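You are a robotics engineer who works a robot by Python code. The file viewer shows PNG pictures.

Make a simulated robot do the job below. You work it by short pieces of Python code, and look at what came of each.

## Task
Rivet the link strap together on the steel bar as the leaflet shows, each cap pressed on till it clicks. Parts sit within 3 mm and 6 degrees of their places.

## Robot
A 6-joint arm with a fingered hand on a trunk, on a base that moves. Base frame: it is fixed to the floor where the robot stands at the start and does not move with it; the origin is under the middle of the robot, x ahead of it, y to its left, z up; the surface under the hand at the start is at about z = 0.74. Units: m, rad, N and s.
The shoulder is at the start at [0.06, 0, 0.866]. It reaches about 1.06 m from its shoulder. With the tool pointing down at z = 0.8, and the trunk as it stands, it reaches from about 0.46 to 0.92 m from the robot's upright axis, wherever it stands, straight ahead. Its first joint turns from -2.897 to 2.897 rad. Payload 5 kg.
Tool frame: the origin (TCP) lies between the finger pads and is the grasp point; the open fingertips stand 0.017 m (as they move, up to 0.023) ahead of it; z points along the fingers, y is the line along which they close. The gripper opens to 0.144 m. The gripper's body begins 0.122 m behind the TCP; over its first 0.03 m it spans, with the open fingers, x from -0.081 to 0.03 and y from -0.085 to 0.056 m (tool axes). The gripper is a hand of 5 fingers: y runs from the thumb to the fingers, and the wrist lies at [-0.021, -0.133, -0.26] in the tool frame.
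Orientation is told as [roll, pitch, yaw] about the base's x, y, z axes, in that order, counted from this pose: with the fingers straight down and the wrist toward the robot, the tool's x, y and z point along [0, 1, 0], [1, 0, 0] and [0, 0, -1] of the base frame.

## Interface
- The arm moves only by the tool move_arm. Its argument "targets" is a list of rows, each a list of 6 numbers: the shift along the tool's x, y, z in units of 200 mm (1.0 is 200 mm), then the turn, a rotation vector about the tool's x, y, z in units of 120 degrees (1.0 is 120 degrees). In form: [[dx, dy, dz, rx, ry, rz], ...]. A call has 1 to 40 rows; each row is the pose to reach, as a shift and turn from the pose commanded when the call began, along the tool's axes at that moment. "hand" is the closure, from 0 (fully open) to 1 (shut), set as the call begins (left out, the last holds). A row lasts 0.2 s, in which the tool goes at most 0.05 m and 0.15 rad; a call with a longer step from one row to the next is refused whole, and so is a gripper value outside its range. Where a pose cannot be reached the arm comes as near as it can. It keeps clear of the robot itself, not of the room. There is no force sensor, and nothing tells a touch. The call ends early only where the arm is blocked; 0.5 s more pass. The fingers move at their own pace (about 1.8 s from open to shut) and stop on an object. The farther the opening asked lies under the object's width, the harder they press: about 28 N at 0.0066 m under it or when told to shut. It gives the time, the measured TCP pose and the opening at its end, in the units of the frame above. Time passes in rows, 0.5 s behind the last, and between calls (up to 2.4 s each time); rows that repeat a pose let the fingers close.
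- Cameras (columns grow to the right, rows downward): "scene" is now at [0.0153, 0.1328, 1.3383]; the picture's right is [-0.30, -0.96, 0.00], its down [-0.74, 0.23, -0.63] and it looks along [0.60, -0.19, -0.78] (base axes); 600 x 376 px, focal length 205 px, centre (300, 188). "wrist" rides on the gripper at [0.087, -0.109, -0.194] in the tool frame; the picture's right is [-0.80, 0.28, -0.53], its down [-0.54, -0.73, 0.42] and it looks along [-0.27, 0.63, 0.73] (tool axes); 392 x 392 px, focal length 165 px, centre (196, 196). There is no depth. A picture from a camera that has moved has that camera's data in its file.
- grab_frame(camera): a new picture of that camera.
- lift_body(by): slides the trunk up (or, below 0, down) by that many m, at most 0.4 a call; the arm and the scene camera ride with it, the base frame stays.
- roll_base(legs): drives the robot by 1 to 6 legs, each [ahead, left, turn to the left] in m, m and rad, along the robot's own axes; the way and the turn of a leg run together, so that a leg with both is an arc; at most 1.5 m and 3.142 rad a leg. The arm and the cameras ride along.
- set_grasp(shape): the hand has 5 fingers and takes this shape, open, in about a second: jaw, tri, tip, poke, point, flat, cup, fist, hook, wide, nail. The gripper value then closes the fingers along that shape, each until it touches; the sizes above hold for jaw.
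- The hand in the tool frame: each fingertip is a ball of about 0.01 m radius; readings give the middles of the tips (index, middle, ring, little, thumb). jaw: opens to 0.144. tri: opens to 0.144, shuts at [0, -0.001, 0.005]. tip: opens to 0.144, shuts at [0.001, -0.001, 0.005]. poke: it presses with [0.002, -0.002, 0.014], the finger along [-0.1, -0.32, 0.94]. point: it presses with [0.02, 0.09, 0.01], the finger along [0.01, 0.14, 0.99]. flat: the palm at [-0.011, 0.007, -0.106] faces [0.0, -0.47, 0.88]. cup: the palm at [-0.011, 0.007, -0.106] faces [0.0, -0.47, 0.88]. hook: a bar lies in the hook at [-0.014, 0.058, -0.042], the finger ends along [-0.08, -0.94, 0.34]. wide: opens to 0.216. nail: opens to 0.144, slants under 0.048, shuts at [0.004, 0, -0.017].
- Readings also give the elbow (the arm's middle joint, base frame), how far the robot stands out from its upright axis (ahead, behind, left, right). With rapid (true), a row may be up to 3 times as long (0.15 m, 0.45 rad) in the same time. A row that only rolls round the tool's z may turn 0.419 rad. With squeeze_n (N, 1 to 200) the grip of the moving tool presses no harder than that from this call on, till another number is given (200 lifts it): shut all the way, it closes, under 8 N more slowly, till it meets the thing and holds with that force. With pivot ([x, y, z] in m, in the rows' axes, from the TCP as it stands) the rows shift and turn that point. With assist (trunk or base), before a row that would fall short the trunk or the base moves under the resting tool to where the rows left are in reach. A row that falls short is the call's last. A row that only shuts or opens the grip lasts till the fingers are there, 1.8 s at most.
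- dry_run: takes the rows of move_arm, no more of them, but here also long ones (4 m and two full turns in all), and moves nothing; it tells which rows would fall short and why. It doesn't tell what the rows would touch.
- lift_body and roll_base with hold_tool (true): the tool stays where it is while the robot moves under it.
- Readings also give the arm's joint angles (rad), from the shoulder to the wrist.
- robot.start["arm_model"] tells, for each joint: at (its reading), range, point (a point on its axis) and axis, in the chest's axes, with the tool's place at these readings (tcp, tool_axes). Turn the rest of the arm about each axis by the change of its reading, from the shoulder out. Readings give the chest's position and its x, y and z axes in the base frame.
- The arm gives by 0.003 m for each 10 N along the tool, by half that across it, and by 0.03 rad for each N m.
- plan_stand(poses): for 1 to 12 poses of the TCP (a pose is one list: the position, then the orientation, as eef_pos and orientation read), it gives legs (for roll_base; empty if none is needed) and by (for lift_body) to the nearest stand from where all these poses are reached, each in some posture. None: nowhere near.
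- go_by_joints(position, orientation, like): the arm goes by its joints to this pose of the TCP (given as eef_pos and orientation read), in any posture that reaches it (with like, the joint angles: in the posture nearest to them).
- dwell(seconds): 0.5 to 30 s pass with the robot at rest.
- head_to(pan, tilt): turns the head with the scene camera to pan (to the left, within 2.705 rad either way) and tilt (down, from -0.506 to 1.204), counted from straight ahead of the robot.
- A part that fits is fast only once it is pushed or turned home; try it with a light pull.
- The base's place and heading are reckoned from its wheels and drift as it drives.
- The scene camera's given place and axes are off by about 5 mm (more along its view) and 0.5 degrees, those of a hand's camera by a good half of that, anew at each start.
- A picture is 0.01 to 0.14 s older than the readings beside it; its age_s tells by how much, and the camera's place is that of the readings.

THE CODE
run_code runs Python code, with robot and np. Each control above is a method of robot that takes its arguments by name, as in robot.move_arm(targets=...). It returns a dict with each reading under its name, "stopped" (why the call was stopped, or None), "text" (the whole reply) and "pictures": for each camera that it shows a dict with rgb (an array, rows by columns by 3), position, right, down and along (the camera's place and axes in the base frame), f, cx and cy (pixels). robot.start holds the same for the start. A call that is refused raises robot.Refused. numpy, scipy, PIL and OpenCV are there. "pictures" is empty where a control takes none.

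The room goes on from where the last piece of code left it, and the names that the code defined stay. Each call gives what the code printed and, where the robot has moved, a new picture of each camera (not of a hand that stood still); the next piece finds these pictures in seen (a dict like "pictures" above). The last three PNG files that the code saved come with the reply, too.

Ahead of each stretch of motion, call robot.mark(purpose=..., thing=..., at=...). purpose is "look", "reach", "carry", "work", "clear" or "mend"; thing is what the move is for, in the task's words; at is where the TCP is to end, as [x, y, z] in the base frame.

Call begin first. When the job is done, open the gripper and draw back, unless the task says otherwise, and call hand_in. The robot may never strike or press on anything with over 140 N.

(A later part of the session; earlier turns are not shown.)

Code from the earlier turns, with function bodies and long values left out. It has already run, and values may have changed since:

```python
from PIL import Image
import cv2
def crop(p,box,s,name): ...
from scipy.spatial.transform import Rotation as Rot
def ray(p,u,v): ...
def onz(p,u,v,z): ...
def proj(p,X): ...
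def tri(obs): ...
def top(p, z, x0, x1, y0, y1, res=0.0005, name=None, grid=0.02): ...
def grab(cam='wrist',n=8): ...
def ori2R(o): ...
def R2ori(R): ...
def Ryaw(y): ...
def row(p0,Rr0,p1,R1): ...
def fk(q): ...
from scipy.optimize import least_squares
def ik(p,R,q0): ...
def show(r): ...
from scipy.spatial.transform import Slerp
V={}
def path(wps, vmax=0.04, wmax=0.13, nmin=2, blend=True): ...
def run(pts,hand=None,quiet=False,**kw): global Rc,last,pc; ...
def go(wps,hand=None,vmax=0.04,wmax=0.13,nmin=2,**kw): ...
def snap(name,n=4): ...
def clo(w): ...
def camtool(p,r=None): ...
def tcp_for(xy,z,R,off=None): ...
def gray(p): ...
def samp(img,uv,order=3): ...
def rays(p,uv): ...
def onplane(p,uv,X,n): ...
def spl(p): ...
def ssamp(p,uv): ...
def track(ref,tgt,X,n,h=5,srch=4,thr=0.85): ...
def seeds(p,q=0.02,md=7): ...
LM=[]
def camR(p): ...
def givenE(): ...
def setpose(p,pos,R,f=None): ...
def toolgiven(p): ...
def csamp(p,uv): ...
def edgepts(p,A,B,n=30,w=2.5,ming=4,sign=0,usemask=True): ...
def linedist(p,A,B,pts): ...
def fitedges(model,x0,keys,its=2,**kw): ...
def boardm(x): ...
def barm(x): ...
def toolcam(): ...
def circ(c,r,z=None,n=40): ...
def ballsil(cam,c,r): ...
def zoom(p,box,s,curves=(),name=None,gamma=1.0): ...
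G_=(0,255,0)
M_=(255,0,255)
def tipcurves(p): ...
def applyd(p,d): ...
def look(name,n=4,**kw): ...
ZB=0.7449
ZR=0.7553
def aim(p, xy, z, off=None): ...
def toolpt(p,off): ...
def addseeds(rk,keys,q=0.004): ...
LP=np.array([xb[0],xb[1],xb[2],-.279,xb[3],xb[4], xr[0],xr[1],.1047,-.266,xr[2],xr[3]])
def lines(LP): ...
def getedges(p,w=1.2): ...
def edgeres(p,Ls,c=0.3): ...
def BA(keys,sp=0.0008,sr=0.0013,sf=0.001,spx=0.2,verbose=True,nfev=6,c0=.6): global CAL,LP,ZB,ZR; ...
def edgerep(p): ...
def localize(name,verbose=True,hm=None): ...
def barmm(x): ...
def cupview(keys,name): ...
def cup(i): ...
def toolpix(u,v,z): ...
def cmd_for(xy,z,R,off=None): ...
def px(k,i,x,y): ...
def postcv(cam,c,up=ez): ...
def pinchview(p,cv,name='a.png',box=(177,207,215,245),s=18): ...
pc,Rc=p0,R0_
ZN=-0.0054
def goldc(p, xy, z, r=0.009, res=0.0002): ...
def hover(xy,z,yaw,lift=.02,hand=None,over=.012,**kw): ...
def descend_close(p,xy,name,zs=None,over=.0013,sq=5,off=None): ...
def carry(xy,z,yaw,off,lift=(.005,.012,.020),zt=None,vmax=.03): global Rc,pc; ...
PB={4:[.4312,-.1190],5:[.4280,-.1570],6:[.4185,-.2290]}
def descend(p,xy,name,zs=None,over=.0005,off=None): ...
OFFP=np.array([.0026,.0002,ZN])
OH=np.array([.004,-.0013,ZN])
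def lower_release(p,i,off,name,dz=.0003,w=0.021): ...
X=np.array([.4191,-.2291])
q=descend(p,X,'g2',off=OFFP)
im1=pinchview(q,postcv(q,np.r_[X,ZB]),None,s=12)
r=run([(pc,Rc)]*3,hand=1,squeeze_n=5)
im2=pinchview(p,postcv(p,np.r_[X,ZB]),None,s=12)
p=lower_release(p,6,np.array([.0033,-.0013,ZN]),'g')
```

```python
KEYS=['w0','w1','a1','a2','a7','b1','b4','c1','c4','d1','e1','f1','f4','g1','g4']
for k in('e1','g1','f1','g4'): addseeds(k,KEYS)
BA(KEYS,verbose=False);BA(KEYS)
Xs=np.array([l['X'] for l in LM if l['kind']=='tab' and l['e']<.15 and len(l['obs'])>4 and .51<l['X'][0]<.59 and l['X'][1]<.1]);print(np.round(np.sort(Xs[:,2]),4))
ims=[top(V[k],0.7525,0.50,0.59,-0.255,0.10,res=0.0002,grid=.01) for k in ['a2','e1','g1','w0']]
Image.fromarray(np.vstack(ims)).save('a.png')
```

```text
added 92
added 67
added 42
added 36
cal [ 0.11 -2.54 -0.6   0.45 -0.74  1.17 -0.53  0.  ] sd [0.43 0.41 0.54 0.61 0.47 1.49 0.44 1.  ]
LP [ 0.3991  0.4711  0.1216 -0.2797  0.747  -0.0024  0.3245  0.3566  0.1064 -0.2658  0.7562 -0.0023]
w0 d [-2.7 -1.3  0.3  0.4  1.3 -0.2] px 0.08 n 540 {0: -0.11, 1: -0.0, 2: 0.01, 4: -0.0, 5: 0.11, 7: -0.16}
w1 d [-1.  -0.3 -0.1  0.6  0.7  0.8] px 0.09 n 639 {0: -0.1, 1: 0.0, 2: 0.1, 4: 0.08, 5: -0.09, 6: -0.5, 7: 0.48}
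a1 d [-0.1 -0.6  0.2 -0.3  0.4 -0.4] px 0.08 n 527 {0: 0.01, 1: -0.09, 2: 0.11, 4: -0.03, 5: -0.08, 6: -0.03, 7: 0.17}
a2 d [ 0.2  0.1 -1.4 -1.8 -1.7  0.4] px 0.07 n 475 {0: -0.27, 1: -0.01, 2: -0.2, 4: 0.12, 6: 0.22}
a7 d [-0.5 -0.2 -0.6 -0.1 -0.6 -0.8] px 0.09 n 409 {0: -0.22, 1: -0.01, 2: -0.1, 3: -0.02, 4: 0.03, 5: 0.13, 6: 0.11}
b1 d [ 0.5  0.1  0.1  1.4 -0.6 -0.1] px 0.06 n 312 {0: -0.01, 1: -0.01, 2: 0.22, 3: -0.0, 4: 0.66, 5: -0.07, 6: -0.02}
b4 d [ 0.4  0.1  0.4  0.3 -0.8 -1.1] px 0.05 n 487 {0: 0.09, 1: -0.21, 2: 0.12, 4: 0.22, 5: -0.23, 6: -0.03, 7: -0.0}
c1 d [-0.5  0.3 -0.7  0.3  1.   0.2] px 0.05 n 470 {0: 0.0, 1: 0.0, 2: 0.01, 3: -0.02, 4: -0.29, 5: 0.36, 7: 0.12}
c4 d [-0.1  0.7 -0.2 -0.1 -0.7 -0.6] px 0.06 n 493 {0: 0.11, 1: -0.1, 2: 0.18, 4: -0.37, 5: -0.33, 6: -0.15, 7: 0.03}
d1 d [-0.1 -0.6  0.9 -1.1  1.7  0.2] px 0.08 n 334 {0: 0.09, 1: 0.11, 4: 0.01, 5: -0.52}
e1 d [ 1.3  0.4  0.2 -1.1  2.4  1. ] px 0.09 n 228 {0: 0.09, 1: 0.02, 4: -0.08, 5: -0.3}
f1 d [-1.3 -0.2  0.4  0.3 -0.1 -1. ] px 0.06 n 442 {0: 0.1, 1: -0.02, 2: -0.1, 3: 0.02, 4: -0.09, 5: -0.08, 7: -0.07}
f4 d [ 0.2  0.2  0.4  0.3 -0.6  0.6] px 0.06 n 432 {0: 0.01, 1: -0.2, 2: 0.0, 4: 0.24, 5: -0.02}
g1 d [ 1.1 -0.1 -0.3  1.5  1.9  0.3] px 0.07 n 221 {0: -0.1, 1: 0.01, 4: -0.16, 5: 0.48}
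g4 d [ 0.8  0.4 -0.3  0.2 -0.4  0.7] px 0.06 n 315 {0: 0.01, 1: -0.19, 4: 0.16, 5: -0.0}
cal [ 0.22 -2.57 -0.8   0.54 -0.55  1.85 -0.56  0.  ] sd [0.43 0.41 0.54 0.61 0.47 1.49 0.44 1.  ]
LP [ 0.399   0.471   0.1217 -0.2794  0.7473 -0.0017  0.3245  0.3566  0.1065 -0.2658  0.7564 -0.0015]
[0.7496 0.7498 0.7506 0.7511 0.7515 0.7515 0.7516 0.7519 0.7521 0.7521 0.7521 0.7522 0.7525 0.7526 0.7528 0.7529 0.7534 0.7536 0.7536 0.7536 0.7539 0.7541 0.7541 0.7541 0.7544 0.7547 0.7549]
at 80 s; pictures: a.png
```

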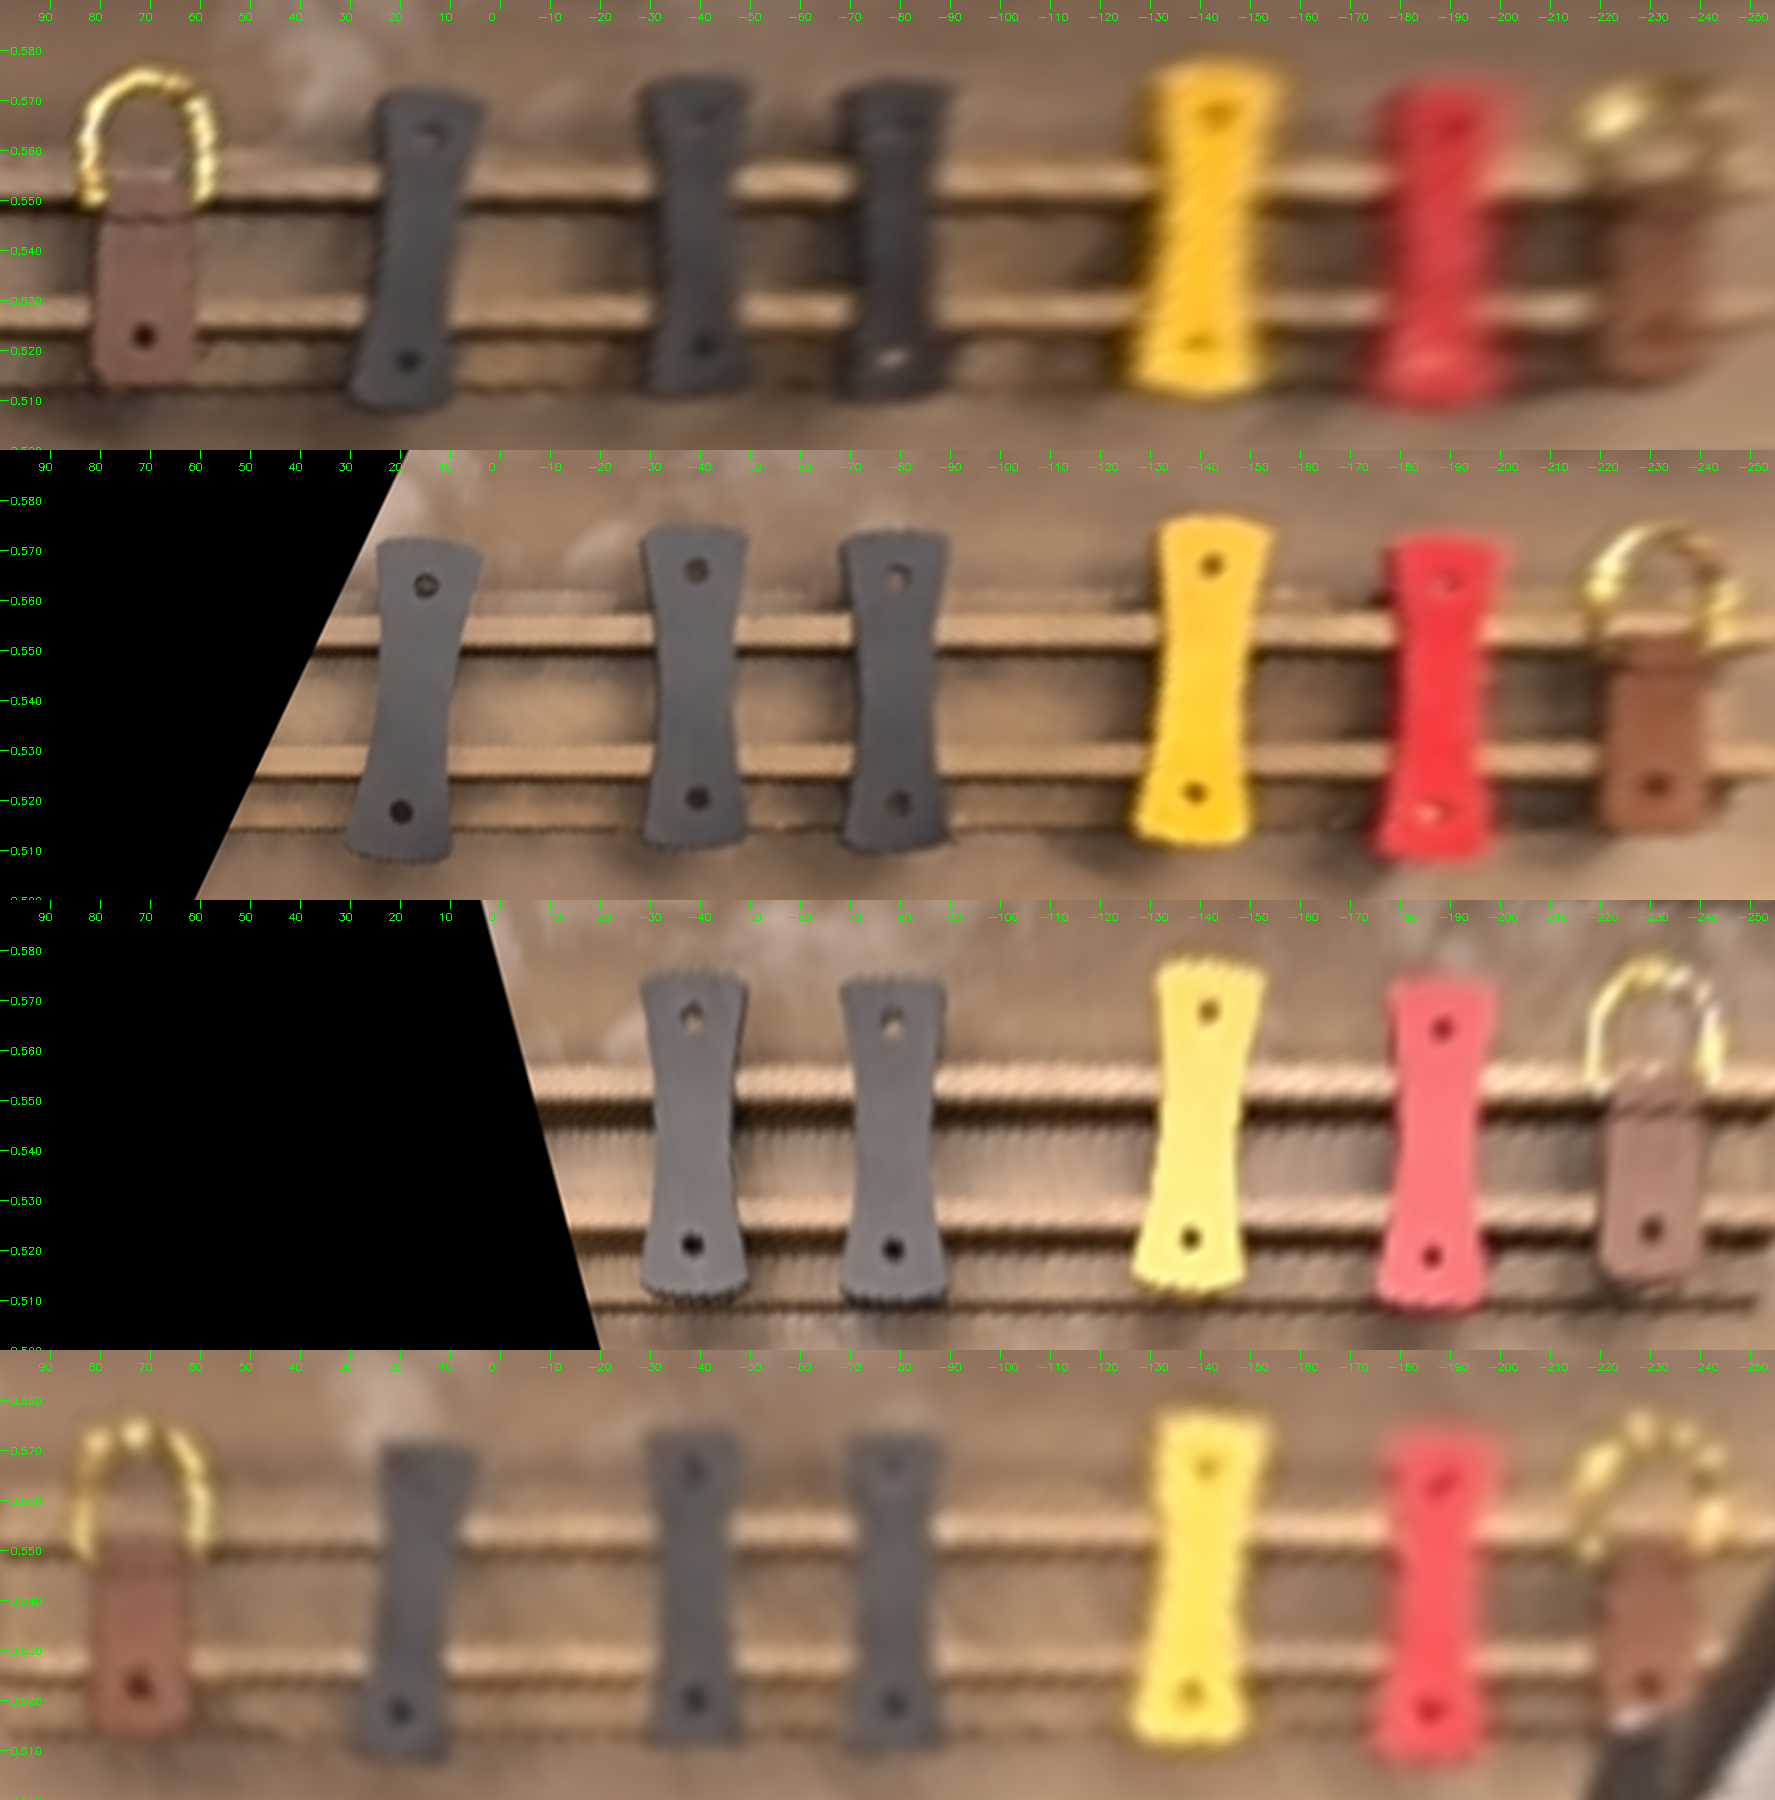

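```python
STEP=0.0025
def lines(LP,STEP_=None):
    st=STEP if STEP_ is None else STEP_
    xn,xf,yl,yr,z,a=LP[:6];xm=(xn+xf)/2;h=(xf-xn)/2-.003
    P_=lambda x,y,z:(x+a*y,y,z)
    out=[(P_(xn,yl-.004,z),P_(xn,yr+.004,z)),(P_(xf,yl-.004,z),P_(xf,yr+.004,z)),((xm-h+a*yl,yl+a*h,z),(xm+h+a*yl,yl-a*h,z)),((xm-h+a*yr,yr+a*h,z),(xm+h+a*yr,yr-a*h,z))]
    xn,xf,yl,yr,z,a=LP[6:];xm=(xn+xf)/2;h=(xf-xn)/2-.003;z2=z+st
    out+=[(P_(xn,.043,z),P_(xn,-.202,z)),(P_(xf,.043,z),P_(xf,-.202,z)),((xm-h+a*yl,yl+a*h,z2),(xm+h+a*yl,yl-a*h,z2)),((xm-h+a*yr,yr+a*h,z2),(xm+h+a*yr,yr-a*h,z2))]
    out+=[(P_(x,y0,z2),P_(x,y1,z2)) for y0,y1 in((yl-.003,.051),(-.21,yr+.003)) for x in(xn,xf)]
    return np.array(out)
def bm(x): return [tuple(l) for l in lines(np.r_[LP[:6],x[:6]],x[6])[4:]]
x=fitedges(bm,np.r_[LP[6:10],.7552,LP[11],.0022],KEYS,w=1.2,its=3);print(x)
LP[6:]=x[:6];STEP=x[6]
BA(KEYS,verbose=False);BA(KEYS)
x=fitedges(bm,np.r_[LP[6:],STEP],KEYS,w=1.2,its=2);print(x)
for k in ['a5','b2','cd','dd','e2','f2','g2']: q=localize(k,verbose=False);print(k,round(q['tp'][2]-ZB,4),round(q['tp'][2]-q['pc'][2],4),q['r']['fingertips'][0])
def railm(x): return [((x[i]+x[5]*y0,y0,x[4]),(x[i]+x[5]*y1,y1,x[4])) for i in range(4) for y0,y1 in((.056,.034),(0.,-.025),(-.093,-.122))]
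xr_=fitedges(railm,[.5255,.5305,.5512,.5565,.7515,0],['a2','e1','d1','g1','c1','b4','f1'],w=.9,n=12,its=2);print(xr_)
```

```text
[('w0', 0, 30, 0.3), ('w0', 1, 30, 0.05), ('w0', 3, 29, 0.3), ('w0', 4, 11, 1.0), ('w0', 5, 26, 0.85), ('w0', 6, 30, -0.1), ('w0', 7, 30, 0.25), ('w1', 0, 30, 0.1), ('w1', 1, 30, -0.1), ('w1', 2, 23, -0.1), ('w1', 3, 23, 0.5), ('w1', 4, 27, 0.1), ('w1', 5, 30, 0.6), ('w1', 6, 29, -0.0), ('w1', 7, 30, -0.1), ('a1', 0, 30, 0.1), ('a1', 1, 15, -0.1), ('a1', 2, 27, 0.1), ('a1', 3, 17, 0.1), ('a1', 4, 30, 0.2), ('a1', 5, 30, -0.5), ('a1', 6, 27, -0.1), ('a1', 7, 29, 0.2), ('a2', 2, 30, -0.3), ('a2', 4, 15, -0.1), ('a2', 5, 3, -0.6), ('a7', 2, 28, -0.35), ('a7', 4, 13, 0.1), ('a7', 5, 30, 0.2), ('b1', 0, 11, 0.9), ('b1', 1, 25, -0.0), ('b1', 2, 30, 0.11), ('b1', 4, 29, -0.2), ('b1', 5, 30, -0.45), ('b4', 0, 13, 0.3), ('b4', 1, 9, -0.0), ('b4', 2, 30, 0.1), ('b4', 3, 30, -0.2), ('b4', 4, 30, 0.0), ('b4', 5, 30, -0.2), ('b4', 6, 30, -0.1), ('b4', 7, 30, 0.0), ('c1', 0, 30, 0.0), ('c1', 1, 30, 0.35), ('c1', 3, 30, -0.2), ('c1', 4, 10, -0.3), ('c1', 5, 14, 1.1), ('c1', 6, 30, -0.2), ('c1', 7, 30, 0.2), ('c4', 0, 13, 0.3), ('c4', 1, 10, -0.1), ('c4', 2, 27, 0.2), ('c4', 3, 30, -0.2), ('c4', 4, 30, 0.0), ('c4', 5, 30, -0.1), ('c4', 6, 30, -0.1), ('c4', 7, 27, 0.0), ('d1', 0, 24, 0.3), ('d1', 1, 17, -0.4), ('d1', 3, 6, 0.1), ('d1', 6, 30, 0.1), ('e1', 0, 15, 0.41), ('e1', 1, 3, -0.89), ('f1', 0, 27, 0.1), ('f1', 1, 30, -0.1), ('f1', 2, 9, -0.1), ('f1', 3, 26, 0.25), ('f1', 4, 4, 0.0), ('f1', 5, 30, 0.5), ('f1', 6, 29, -0.5), ('f1', 7, 30, -0.4), ('f4', 0, 21, 0.2), ('f4', 1, 21, -0.1), ('f4', 4, 15, -0.2), ('f4', 5, 30, -0.2), ('g1', 0, 16, 0.0), ('g1', 1, 17, 0.5), ('g1', 3, 5, 0.4), ('g1', 6, 30, -0.1), ('g4', 0, 20, 0.2), ('g4', 1, 23, -0.1)]
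[ 0.3247  0.3567  0.1064 -0.2646  0.756  -0.0008  0.0016]
cal [ 0.58 -2.58 -1.27  0.92 -1.37  2.16  0.51  0.  ] sd [0.43 0.41 0.54 0.6  0.44 1.49 0.42 1.  ]
LP [ 0.399   0.471   0.1215 -0.2792  0.7477 -0.0016  0.3247  0.3567  0.1063 -0.2642  0.7565 -0.001 ]
w0 d [-3.  -0.8 -0.1 -0.1  0.  -1.2] px 0.09 n 540 {0: -0.21, 1: -0.11, 2: -0.09, 4: 0.09, 5: -0.05, 7: -0.1, 8: 0.69, 9: 0.64, 10: -0.1, 11: 0.1}
w1 d [-0.8  0.3  0.   0.3  1.1  0.1] px 0.09 n 639 {0: -0.11, 1: -0.01, 2: 0.01, 4: 0.09, 5: -0.11, 6: -0.33, 8: -0.01, 9: 0.5, 10: 0.04, 11: -0.11}
a1 d [-0.  -0.6  0.1 -0.1  0.4 -0.4] px 0.08 n 527 {0: 0.0, 1: -0.09, 2: 0.1, 4: 0.1, 5: -0.14, 6: 0.07, 7: 0.19, 8: 0.1, 9: -0.49, 10: -0.09, 11: 0.22}
a2 d [ 0.  -0.1 -1.2 -2.  -0.7  1.2] px 0.07 n 475 {0: -0.15, 1: -0.0, 2: -0.11, 6: -0.06, 8: 0.01}
a7 d [-0.6 -0.5 -0.4 -0.4 -0.3  0. ] px 0.09 n 409 {0: -0.31, 1: -0.01, 2: -0.01, 3: -0.0, 6: -0.06, 8: -0.0, 9: 0.2}
b1 d [ 0.4 -0.   0.1  2.   0.1 -0. ] px 0.06 n 312 {0: 0.12, 1: 0.11, 2: 0.18, 3: 0.1, 4: 0.04, 5: 0.14, 6: 0.01, 8: -0.02, 9: -0.38}
b4 d [ 0.3  0.   0.7  0.4 -0.  -1.1] px 0.05 n 487 {0: 0.11, 1: -0.2, 2: -0.0, 4: 0.3, 5: 0.01, 6: 0.02, 7: -0.07, 8: 0.0, 9: -0.2, 10: -0.09, 11: 0.01}
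c1 d [-0.5  0.1 -0.6  0.6  1.5  0.6] px 0.06 n 470 {0: -0.0, 1: 0.1, 2: 0.01, 3: 0.09, 4: 0.0, 5: 0.41, 7: 0.09, 8: -0.19, 9: 1.11, 10: -0.2, 11: 0.2}
c4 d [-0.2  0.8  0.1 -0.1  0.1 -1. ] px 0.05 n 493 {0: 0.1, 1: -0.1, 2: 0.04, 4: 0.3, 5: -0.1, 6: 0.02, 7: -0.03, 8: -0.0, 9: -0.15, 10: 0.0, 11: 0.0}
d1 d [-0.1 -0.7  0.8 -1.6  1.2  0.4] px 0.07 n 334 {0: -0.0, 1: 0.09, 4: 0.1, 5: -0.59, 10: -0.01}
e1 d [ 1.3  0.1 -0.1 -1.5  1.1  2.1] px 0.09 n 228 {0: 0.03, 1: 0.02, 4: 0.02, 5: -0.42}
f1 d [-1.3  0.1  0.3  0.1  0.1 -2.5] px 0.07 n 442 {0: 0.1, 1: -0.1, 2: -0.08, 3: -0.09, 4: 0.1, 5: -0.1, 6: -0.12, 7: -0.04, 9: 0.2, 10: -0.2, 11: -0.1}
f4 d [ 0.2  0.1  0.5  0.5 -0.4  0.9] px 0.06 n 432 {0: 0.1, 1: -0.1, 2: 0.01, 4: 0.4, 5: -0.1, 8: -0.1, 9: -0.1}
g1 d [ 0.9  0.  -0.2  1.   1.8 -0.5] px 0.07 n 221 {0: -0.11, 1: -0.01, 4: -0.09, 5: 0.5, 10: -0.01}
g4 d [ 0.8  0.5 -0.2  0.1 -0.6  0.2] px 0.06 n 315 {0: 0.01, 1: -0.1, 4: 0.21, 5: -0.09}
cal [ 0.62 -2.58 -1.41  0.95 -1.34  2.26  0.56  0.  ] sd [0.43 0.41 0.54 0.6  0.44 1.49 0.42 1.  ]
LP [ 0.399   0.471   0.1216 -0.2791  0.7479 -0.0015  0.3247  0.3567  0.1064 -0.2642  0.7567 -0.0008]
[('w0', 0, 30, 0.1), ('w0', 1, 30, -0.01), ('w0', 3, 29, 0.1), ('w0', 4, 10, 0.6), ('w0', 5, 26, 0.59), ('w0', 6, 30, -0.0), ('w0', 7, 30, 0.19), ('w1', 0, 30, 0.1), ('w1', 1, 30, -0.21), ('w1', 2, 23, -0.1), ('w1', 3, 23, 0.5), ('w1', 4, 26, 0.0), ('w1', 5, 30, 0.39), ('w1', 6, 29, -0.0), ('w1', 7, 30, -0.11), ('a1', 0, 30, 0.1), ('a1', 1, 15, -0.11), ('a1', 2, 27, 0.1), ('a1', 3, 17, 0.1), ('a1', 4, 30, 0.1), ('a1', 5, 30, -0.56), ('a1', 6, 27, -0.1), ('a1', 7, 30, 0.19), ('a2', 2, 29, -0.1), ('a2', 4, 15, 0.0), ('a2', 5, 3, -0.61), ('a7', 2, 29, -0.2), ('a7', 4, 13, 0.0), ('a7', 5, 30, 0.09), ('b1', 0, 10, -0.05), ('b1', 1, 25, 0.08), ('b1', 2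, 30, 0.0), ('b1', 4, 29, 0.0), ('b1', 5, 30, -0.41), ('b4', 0, 13, 0.3), ('b4', 1, 9, -0.11), ('b4', 2, 30, 0.05), ('b4', 3, 30, 0.0), ('b4', 4, 30, 0.0), ('b4', 5, 30, -0.21), ('b4', 6, 30, -0.0), ('b4', 7, 30, -0.01), ('c1', 0, 30, 0.0), ('c1', 1, 30, 0.24), ('c1', 3, 30, 0.0), ('c1', 4, 10, -0.3), ('c1', 5, 19, 0.98), ('c1', 6, 30, -0.2), ('c1', 7, 30, 0.19), ('c4', 0, 13, 0.3), ('c4', 1, 10, -0.16), ('c4', 2, 30, 0.05), ('c4', 3, 30, -0.05), ('c4', 4, 30, 0.0), ('c4', 5, 30, -0.11), ('c4', 6, 30, -0.0), ('c4', 7, 27, 0.09), ('d1', 0, 24, 0.15), ('d1', 1, 15, -0.61), ('d1', 3, 6, 0.1), ('d1', 6, 30, -0.0), ('e1', 0, 15, 0.1), ('e1', 1, 3, -0.51), ('f1', 0, 29, 0.2), ('f1', 1, 30, -0.12), ('f1', 2, 8, 0.0), ('f1', 3, 26, 0.01), ('f1', 4, 4, -0.35), ('f1', 5, 30, 0.19), ('f1', 6, 29, -0.1), ('f1', 7, 30, -0.12), ('f4', 0, 21, 0.3), ('f4', 1, 21, -0.11), ('f4', 4, 15, 0.0), ('f4', 5, 30, -0.06), ('g1', 0, 16, -0.1), ('g1', 1, 17, 0.38), ('g1', 3, 5, 0.41), ('g1', 6, 30, -0.05), ('g4', 0, 20, 0.2), ('g4', 1, 23, -0.21)]
[ 0.3247  0.3567  0.1064 -0.2642  0.7565 -0.001   0.0018]
a5 -0.0073 0.0022 [0.0043, 0.015, -0.0156]
b2 -0.0065 0.0009 [0.0035, 0.0214, -0.0165]
cd -0.0066 0.0009 [0.0034, 0.0212, -0.0163]
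dd -0.0059 0.002 [0.004, 0.0197, -0.0161]
e2 -0.0061 0.0007 [0.0039, 0.0213, -0.0157]
f2 -0.0062 0.0002 [0.004, 0.021, -0.0154]
g2 -0.0061 0.0013 [0.004, 0.0201, -0.0156]
[('a2', 0, 12, -0.01), ('a2', 1, 12, -0.0), ('a2', 2, 12, -0.1), ('a2', 3, 12, 0.11), ('a2', 4, 12, 0.01), ('a2', 5, 12, -0.09), ('a2', 6, 12, -0.01), ('a2', 7, 12, -0.01), ('a2', 8, 12, -0.1), ('a2', 9, 9, 0.07), ('a2', 10, 12, 0.06), ('a2', 11, 12, 0.01), ('e1', 0, 6, 0.06), ('e1', 1, 12, 0.07), ('e1', 2, 12, -0.01), ('e1', 3, 5, -0.01), ('e1', 4, 12, -0.0), ('e1', 5, 12, 0.01), ('e1', 7, 12, -0.03), ('e1', 8, 12, 0.09), ('e1', 10, 12, 0.21), ('e1', 11, 12, 0.09), ('d1', 0, 11, -0.1), ('d1', 1, 12, -0.1), ('d1', 2, 12, 0.06), ('d1', 3, 10, 0.12), ('d1', 4, 12, 0.02), ('d1', 5, 8, 0.13), ('d1', 6, 10, -0.1), ('d1', 7, 12, -0.1), ('d1', 8, 12, 0.16), ('d1', 9, 10, 0.16), ('d1', 10, 8, -0.05), ('d1', 11, 3, 0.08), ('g1', 1, 4, -0.12), ('g1', 2, 12, -0.07), ('g1', 4, 5, 0.15), ('g1', 5, 12, -0.01), ('g1', 7, 7, -0.18), ('g1', 8, 12, -0.08), ('g1', 10, 8, -0.33), ('g1', 11, 12, -0.3), ('c1', 0, 12, 0.02), ('c1', 1, 12, 0.12), ('c1', 3, 12, 0.08), ('c1', 4, 12, -0.07), ('c1', 6, 12, 0.01), ('c1', 7, 12, 0.12), ('c1', 9, 12, -0.12), ('c1', 10, 12, -0.03), ('b4', 0, 12, 0.13), ('b4', 1, 12, 0.23), ('b4', 3, 4, -0.36), ('b4', 6, 12, 0.23), ('b4', 7, 12, 0.23), ('f1', 0, 12, 0.12), ('f1', 1, 12, 0.03), ('f1', 2, 5, 0.13), ('f1', 3, 12, -0.17), ('f1', 4, 12, -0.16), ('f1', 5, 5, -0.16), ('f1', 6, 12, 0.12), ('f1', 7, 12, 0.12), ('f1', 8, 3, 0.23), ('f1', 9, 11, -0.14), ('f1', 10, 6, -0.13), ('f1', 11, 3, -0.13)]
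[ 0.5254  0.5311  0.5514  0.5574  0.7516 -0.0018]
at 80 s; pictures: none, as the robot has not moved
```

```python
ZN=-0.0062;ZRAIL=0.7516
SH=dict(w0=.0072,w1=.0105,s1=.0295,L=.032,t=.0022,rh=.0023)
def link_outline(sh):
    s=np.linspace(-sh['s1']+.002,sh['s1']-.002,29);k=(sh['w1']-sh['w0'])/sh['s1']**2
    w=sh['w0']+k*s**2;P_=[];N=[]
    for sg in(1,-1):
        P_+=list(np.stack([s,sg*w],1));N+=list(np.stack([-2*k*s,sg*np.ones_like(s)],1))
    u=np.linspace(-.007,.007,8);k2=(sh['L']-sh['s1']-.0005)/sh['w1']**2
    for sg in(1,-1):
        P_+=list(np.stack([sg*(sh['L']-k2*u**2),u],1));N+=list(np.stack([sg*np.ones_like(u),2*k2*u],1))
    kind=[0]*len(P_);a=np.linspace(0,2*np.pi,10,endpoint=False)
    for sg in(1,-1):
        P_+=list(np.stack([sg*.0225+sh['rh']*np.cos(a),sh['rh']*np.sin(a)],1));N+=list(np.stack([-np.cos(a),-np.sin(a)],1));kind+=[1]*10
    N=np.array(N);return np.array(P_),N/np.linalg.norm(N,axis=1,keepdims=True),np.array(kind)
def poseR(ps): return Rot.from_euler('xyz',[ps[4] if len(ps)>4 else 0,ps[5] if len(ps)>5 else 0,ps[3]]).as_matrix()
def contour(cam,ps,sh,outline=link_outline):
    # ps: x,y,z(top face),heading,roll,pitch
    P_,N,kind=outline(sh);R=poseR(ps);X=np.c_[P_,np.zeros(len(P_))]@R.T+ps[:3];n=np.c_[N,np.zeros(len(N))]@R.T
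    vis=(((cam['position']-X)*n).sum(1)>0)&(kind==0);X=X-np.outer(vis*sh['t'],R[:,2])
    uv=proj(cam,X);t=proj(cam,X+np.cross(n,R[:,2])*1e-4)-uv;m=np.stack([-t[:,1],t[:,0]],1);m/=np.linalg.norm(m,axis=1,keepdims=True)
    m*=np.sign(((proj(cam,X+n*1e-4)-uv)*m).sum(1))[:,None]
    return uv,m,kind
def findedges(p,uv,m,w=1.5,ming=8,mask=None):
    s=np.arange(-w-.5,w+.51,.1);t=np.stack([-m[:,1],m[:,0]],1)
    pr=csamp(p,uv[:,None,None,:]+s[None,:,None,None]*m[:,None,None,:]+np.array([-.4,.4])[None,None,:,None]*t[:,None,None,:]).mean(2)
    g=np.linalg.norm(pr[:,10:]-pr[:,:-10],axis=2);i=g.argmax(1);gm=g.max(1)
    ok=(gm>ming)&(i>0)&(i<g.shape[1]-1)&(uv.min(1)>4)&(uv.max(1)<388)
    mask=p['hm'] if mask is None else mask
    ui=np.clip(uv.astype(int),0,391);ok&=mask[ui[:,1],ui[:,0]]==0
    return uv+m*s[5+i][:,None],ok,gm
def fitshape(views,unpack,x0,prior=None,its=3,w=1.5,outline=link_outline,mask=None,verbose=True):
    x=np.array(x0,float)
    for it in range(its):
        D=[]
        for p in views:
            for j,(ps,sh) in enumerate(unpack(x)):
                uv,m,kind=contour(p,ps,sh,outline);e,ok,gm=findedges(p,uv,m,w if it==0 else min(w,1.2),mask=mask);D.append((p,j,e,ok,np.where(kind==1,.7,1)*np.clip(gm/25,.2,1)))
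        def f(x):
            U=unpack(x);out=[]
            for p,j,e,ok,wt in D:
                uv,m,_=contour(p,*U[j],outline);d=((e-uv)*m).sum(1)[ok];out.append(np.sign(d)*np.sqrt(np.log1p((d/.3)**2))*wt[ok])
            if prior is not None: out.append(prior(x))
            return np.concatenate(out)
        s=least_squares(f,x,x_scale=1e-3,diff_step=None);x=s.x
    if verbose: print('rms',np.sqrt(np.mean(s.fun**2)).round(2),'n',len(s.fun),'sd mm',np.round(np.sqrt(np.diag(np.linalg.pinv(s.jac.T@s.jac)))*1e3,2))
    return x
L0={'k1':[.5402,.0172,-.11],'k2':[.5432,-.0392,0],'k3':[.542,-.0793,0],'y':[.5443,-.1403,-.08],'r':[.5405,-.1875,-.05]}
def unp(x):
    sh=dict(SH,w0=x[1],w1=x[2],L=x[3],t=x[4],rh=x[5])
    return [(np.r_[x[6+3*i:8+3*i],x[0],x[8+3*i]],sh) for i in range(5)]
x=fitshape([V[k] for k in['a2','e1','d1','g1','c1']],unp,np.r_[.754,.0072,.0105,.032,.0022,.0023,np.concatenate(list(L0.values()))],w=2)
print(x[:6],x[6:].reshape(5,3));SH=unp(x)[0][1];LK={k:unp(x)[i][0] for i,k in enumerate(L0)}
def linkcv(p,ps,sh=None,col=G_,outline=link_outline):
    uv,m,kind=contour(p,ps,sh or SH,outline);return [(np.array([u-.12*np.array([-n[1],n[0]]),u+.12*np.array([-n[1],n[0]])]),col) for u,n in zip(uv,m)]
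p=V['e1'];zoom(p,(0,140,150,265),10,sum([linkcv(p,LK[k]) for k in LK],[]),'a.png');
```

```text
rms 0.74 n 1940 sd mm [0.06 0.03 0.05 0.05 0.09 0.04 0.06 0.03 1.55 0.07 0.03 1.88 0.07 0.04 2.2  0.09 0.05 2.48 0.1  0.07 3.44]
[0.7545 0.0073 0.0111 0.032  0.0007 0.0021] [[ 0.5397  0.0173 -0.1106]
 [ 0.5424 -0.0388  0.0081]
 [ 0.5413 -0.0786  0.0071]
 [ 0.5437 -0.1395 -0.0825]
 [ 0.5402 -0.1868 -0.0439]]
at 80 s; pictures: a.png
```

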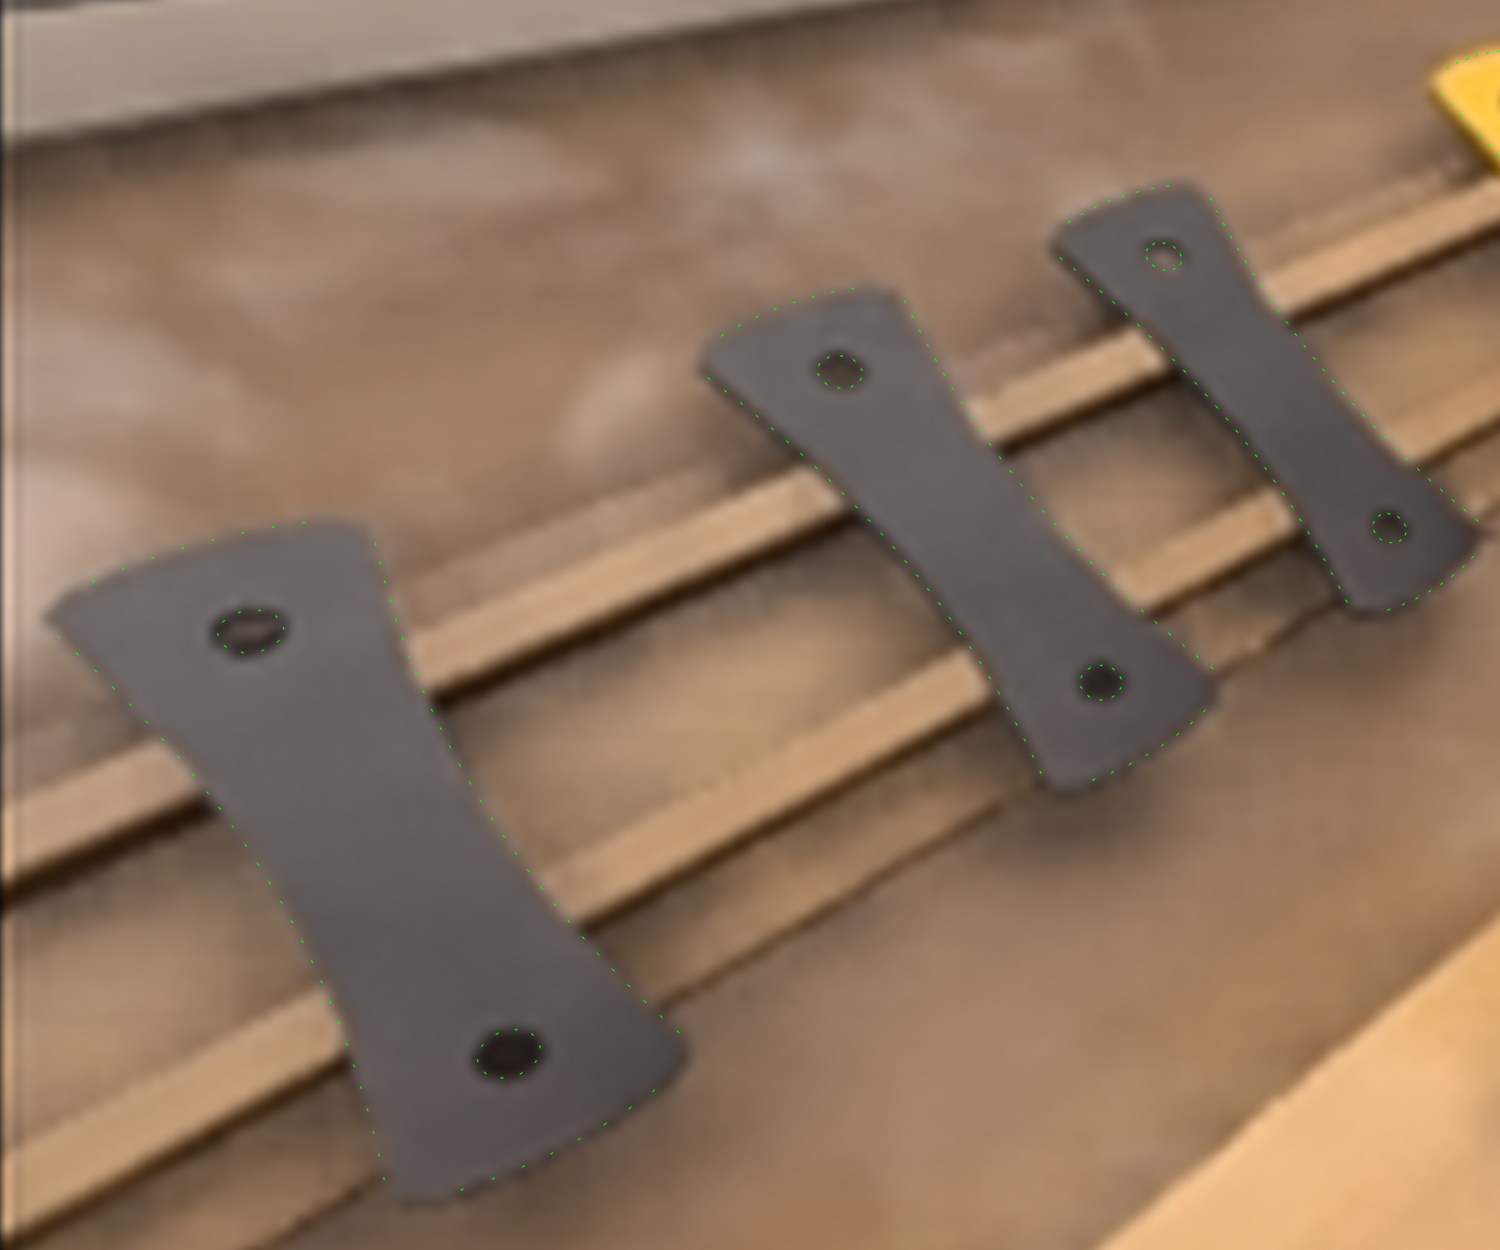

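```python
_lines=lines
RAILS=np.array([((xr_[i]+xr_[5]*.09,.09,xr_[4]),(xr_[i]+xr_[5]*-.24,-.24,xr_[4])) for i in range(4)])
def lines(LP,STEP_=None): return np.concatenate([_lines(LP,STEP_),RAILS])
def edgerep(p):
    Ls=lines(LP);return ' '.join('%d:%.1f'%(i,np.median(linedist(p,*Ls[i],e))) for i,e in p['E'].items())
for i,ks in {1:['c1','b1'],2:['c1','d1','b2'],3:['d1','f1','e1'],4:['g1','f1'],5:['g1']}.items():
    print(i,cup(i),[(k,goldc(V[k],cup(i),ZR-.0008)) for k in ks if k in KEYS])
robot.mark(purpose='reach',thing='first black link',at=[0.536,0.018,0.745])
OL=np.array([.004,-.001,ZN])
ps=LK['k1'];R=Ryaw(ps[3]-np.pi/2);t=cmd_for(ps[:2],ZRAIL+.008,R,OL)
Rm=lambda s,Ra=Rc.copy():Slerp([0,1],Rot.from_matrix(np.array([Ra,R])))(s).as_matrix()
a=pc+[0,0,.02]
pts=path([(a,Rc),(np.r_[a[:2]*.85+t[:2]*.15,.785],Rm(.15)),(np.r_[a[:2]*.05+t[:2]*.95,.78],Rm(.97)),(t,R)],vmax=.035)
d=robot.dry_run(targets=[row(pc,Rc,*x) for x in pts]);print(d['text'][:300])
if 'every row' in d['text']:
    run(pts,hand=clo(.016))
    p=look('h1');print(last['joint angles'])
    zoom(p,(150,180,245,275),12,linkcv(p,ps)+[(proj(p,toolpt(p,OL)),M_)],'a.png',gamma=.8)
```

```text
1 [0.3407 0.0339] [('c1', array([0.3405, 0.0334])), ('b1', array([0.3405, 0.0333]))]
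2 [ 0.3407 -0.0111] [('c1', array([ 0.3413, -0.0116])), ('d1', array([ 0.3407, -0.0119]))]
3 [ 0.3408 -0.0561] [('d1', array([ 0.3414, -0.0565])), ('f1', array([ 0.3413, -0.056 ])), ('e1', array([ 0.3411, -0.0567]))]
4 [ 0.3408 -0.1011] [('g1', array([ 0.3412, -0.1011])), ('f1', array([ 0.3408, -0.1006]))]
5 [ 0.3408 -0.1461] [('g1', array([ 0.3414, -0.1465]))]
every row is in reach
fingertips at the last pose, as now bent (base frame): [[0.536, -0.005, 0.776], [0.523, 0.023, 0.827], [0.501, 0.028, 0.841], [0.484, 0.032, 0.85], [0.54, 0.038, 0.778]]
t 83.2 stop None cmd [0.5356 0.0167 0.7596] err mm [-0.1  0.9  0.3] ori err [ 0.0027 -0.0033  0.0004] w 0.0157 tips [0.0041, 0.018, -0.0162] [0.0032, -0.0186, -0.0179]
h1 n 275 px 0.17 d [-0.1  1.7 -0.1 -0.7  2.1 -0.4] sd [0.02 0.04 0.04] tp [0.5329 0.0184 0.7594] ori [-0.0013  0.0025 -1.68  ] tp-cmd [-2.7  1.7 -0.2] [2.6 1.  1.3] 0:-0.4 1:-0.0 2:0.1 4:-0.2 5:-0.1 6:-0.3 8:0.1 9:0.8 12:0.1 13:-0.1 14:0.0 15:-0.0
[-0.358, 0.709, 0.0, 1.169, -1.189, 1.929, 1.501]
at 83 s; pictures: scene, wrist, a.png
```

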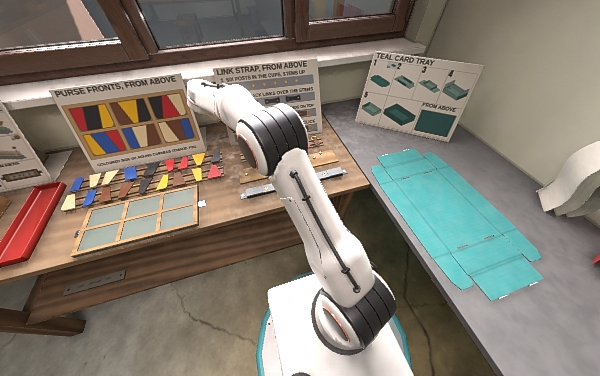

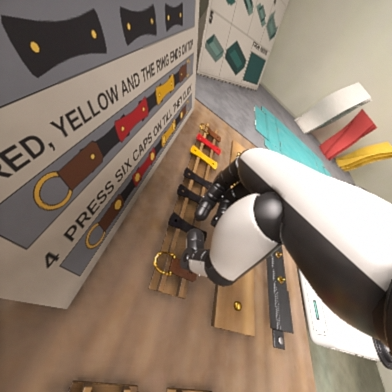

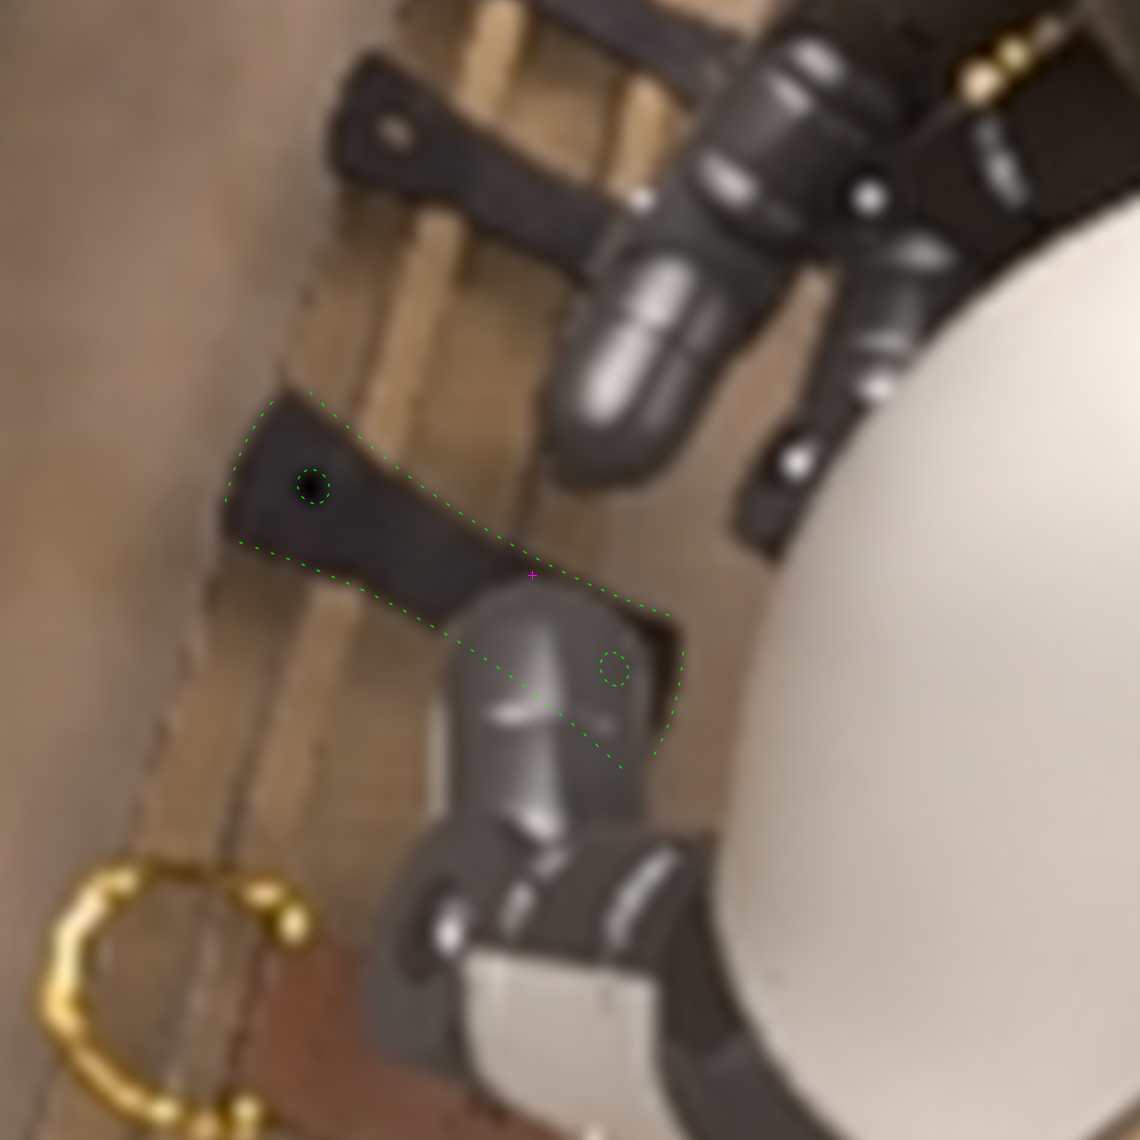

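```python
def handmask(p,m=1.2):
    tc=toolcam();ft=np.array(p['r']['fingertips']);S_=4;M=np.zeros((392*S_,392*S_),np.uint8)
    cv2.fillPoly(M,[(np.array([(238,152),(256,145),(300,165),(345,178),(392,200),(392,365),(335,318),(283,247),(240,283),(225,292),(178,275),(178,255),(186,248),(208,247),(209.5,228),(210,222),(212,212),(216,202),(203,196),(210,178)])*S_).astype(np.int32)],1)
    a=proj(tc,ft[4]);b=a+[0,22];cv2.line(M,tuple((a*S_).astype(int)),tuple((b*S_).astype(int)),1,int(2*(8.3+m)*S_))
    a=proj(tc,ft[0]);b=a+[16,-22];cv2.line(M,tuple((a*S_).astype(int)),tuple((b*S_).astype(int)),1,int(2*(6.8+m)*S_))
    return (cv2.resize(M.astype(np.float32),(392,392),interpolation=cv2.INTER_AREA)>.3).astype(np.uint8)
def maskcv(M):
    return [(c[:,0].astype(float)+.5,(255,255,0)) for c in cv2.findContours(M,cv2.RETR_LIST,cv2.CHAIN_APPROX_NONE)[0]]
def intool(p,ps):
    R=p['tR'].T@poseR(ps);c=p['tR'].T@(ps[:3]-p['tp']);return c,np.rad2deg(np.arctan2(R[1,0],R[0,0]))
t=aim(p,ps[:2],ZRAIL+ZN-.0010,OL)
go([(np.r_[t[:2],t[2]+.006],Rc),(t,Rc)],vmax=.005)
p=look('h2');M=handmask(p)
x=fitshape([p],lambda x:[(np.r_[x[:2],ps[2],x[2]],SH)],ps[[0,1,3]],mask=M);ps2=np.r_[x[:2],ps[2],x[2]];print(ps2,intool(p,ps2))
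zoom(p,(160,195,230,260),16,linkcv(p,ps2)+maskcv(M),'a.png',gamma=.7);
```

```text
t 84.5 stop None cmd [0.5383 0.015  0.7446] err mm [0.2 1.1 0.6] ori err [ 0.0027 -0.0033  0.0024] w 0.0157 tips [0.0041, 0.018, -0.0162] [0.0032, -0.0186, -0.0179]
h2 n 259 px 0.17 d [-0.7  0.7  0.1 -2.1  2.9 -0. ] sd [0.02 0.04 0.03] tp [0.5352 0.0164 0.744 ] ori [-0.0016  0.0028 -1.6789] tp-cmd [-3.1  1.3 -0.6] [3.  1.3 2.5] 0:-0.6 1:-0.1 2:0.1 4:-0.3 5:-0.0 6:-0.4 8:0.1 9:0.9 12:0.0 13:-0.1 14:0.1 15:-0.0
rms 0.5 n 63 sd mm [0.14 0.1  5.35]
[ 0.5401  0.0178  0.7545 -0.1057] (array([ 0.0047, -0.0019, -0.0105]), np.float64(-0.13930010063569068))
at 85 s; pictures: scene, wrist, a.png
```

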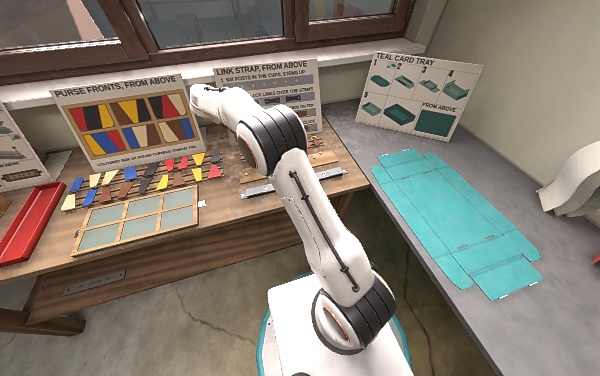

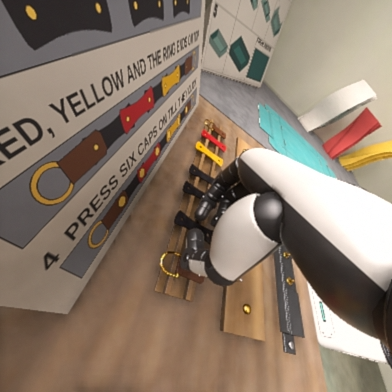

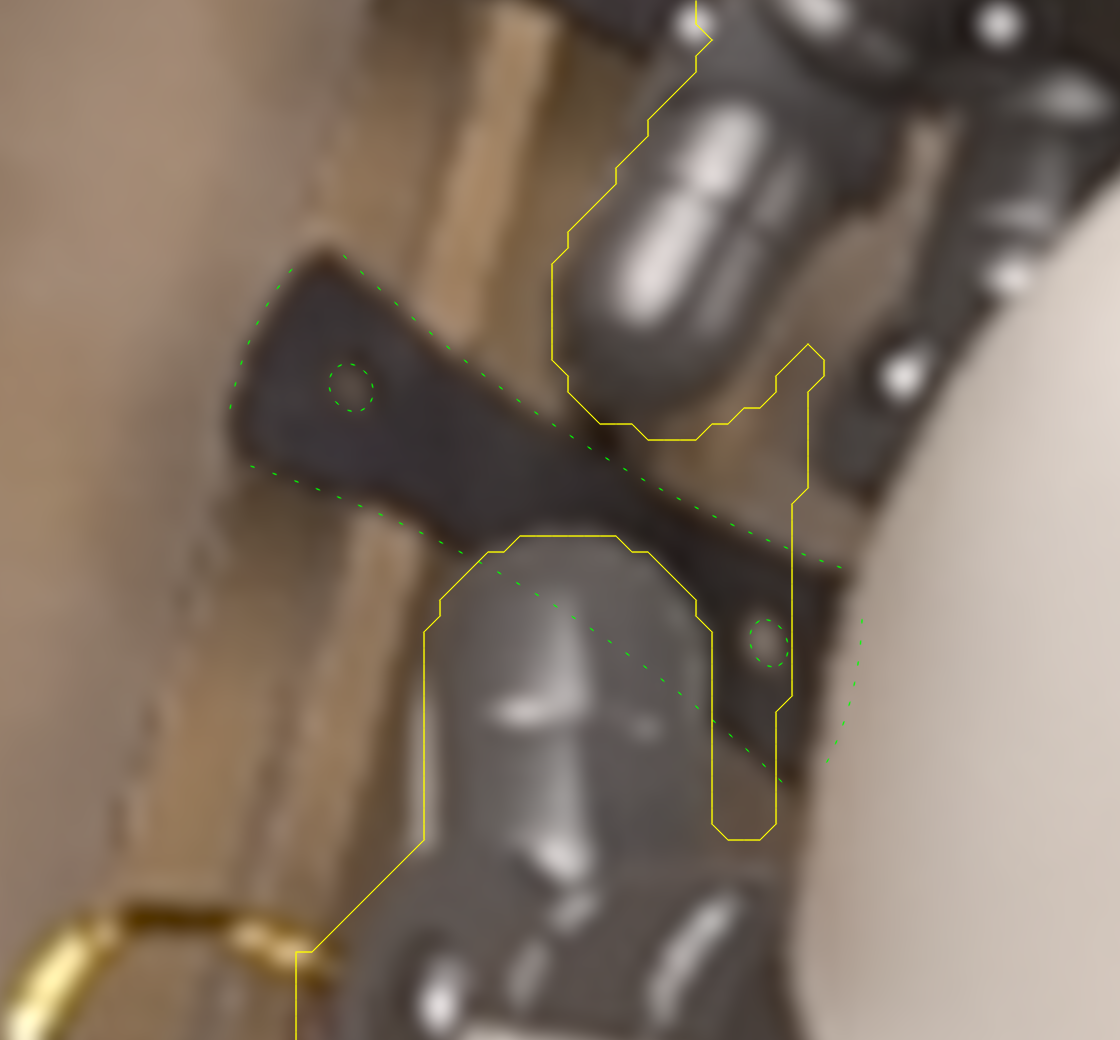

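```python
r=run([(pc,Rc)]*3,hand=1,squeeze_n=6)
p=look('h3');M=handmask(p)
def fitheld(p,ps0,sig=(.003,.003,.0015,.1,.1,.06),outline=link_outline,sh=None,w=2.0,its=4):
    ps0=np.r_[ps0,np.zeros(6-len(ps0))];sh=sh or SH
    return fitshape([p],lambda x:[(x,sh)],ps0,prior=lambda x:(x-ps0)/np.array(sig),mask=handmask(p),w=w,its=its,outline=outline)
ps3=fitheld(p,ps2);print(ps3,intool(p,ps3))
Image.fromarray(np.hstack([zoom(p,(168,203,220,250),16,[],gamma=.7),zoom(p,(168,203,220,250),16,linkcv(p,ps3)+linkcv(p,ps2,col=M_),gamma=.7)])).save('a.png')
```

```text
t 86.0 stop None cmd [0.5383 0.015  0.7446] err mm [0.2 0.8 1.3] ori err [ 0.0046 -0.0035  0.0024] w 0.0083 tips [0.0038, 0.0142, -0.015] [0.0025, -0.0154, -0.0183]
h3 n 255 px 0.18 d [-0.6  0.7  0.1 -2.1  2.7  0.2] sd [0.02 0.04 0.03] tp [0.5358 0.0164 0.7443] ori [-0.0009  0.003  -1.6789] tp-cmd [-2.5  1.3 -0.2] [3.1 0.5 2.5] 0:-0.4 1:-0.1 2:0.1 4:-0.1 5:-0.2 6:-0.3 8:0.1 9:0.7 12:0.1 13:-0.1 14:0.1 15:0.0
rms 0.34 n 64 sd mm [ 0.58  0.66  1.22 11.57 24.85 21.1 ]
[ 0.5404  0.0178  0.7541 -0.0546 -0.0253 -0.0083] (array([ 0.0044, -0.0019, -0.0098]), np.float64(-3.0672815024579347))
at 86 s; pictures: scene, wrist, a.png
```

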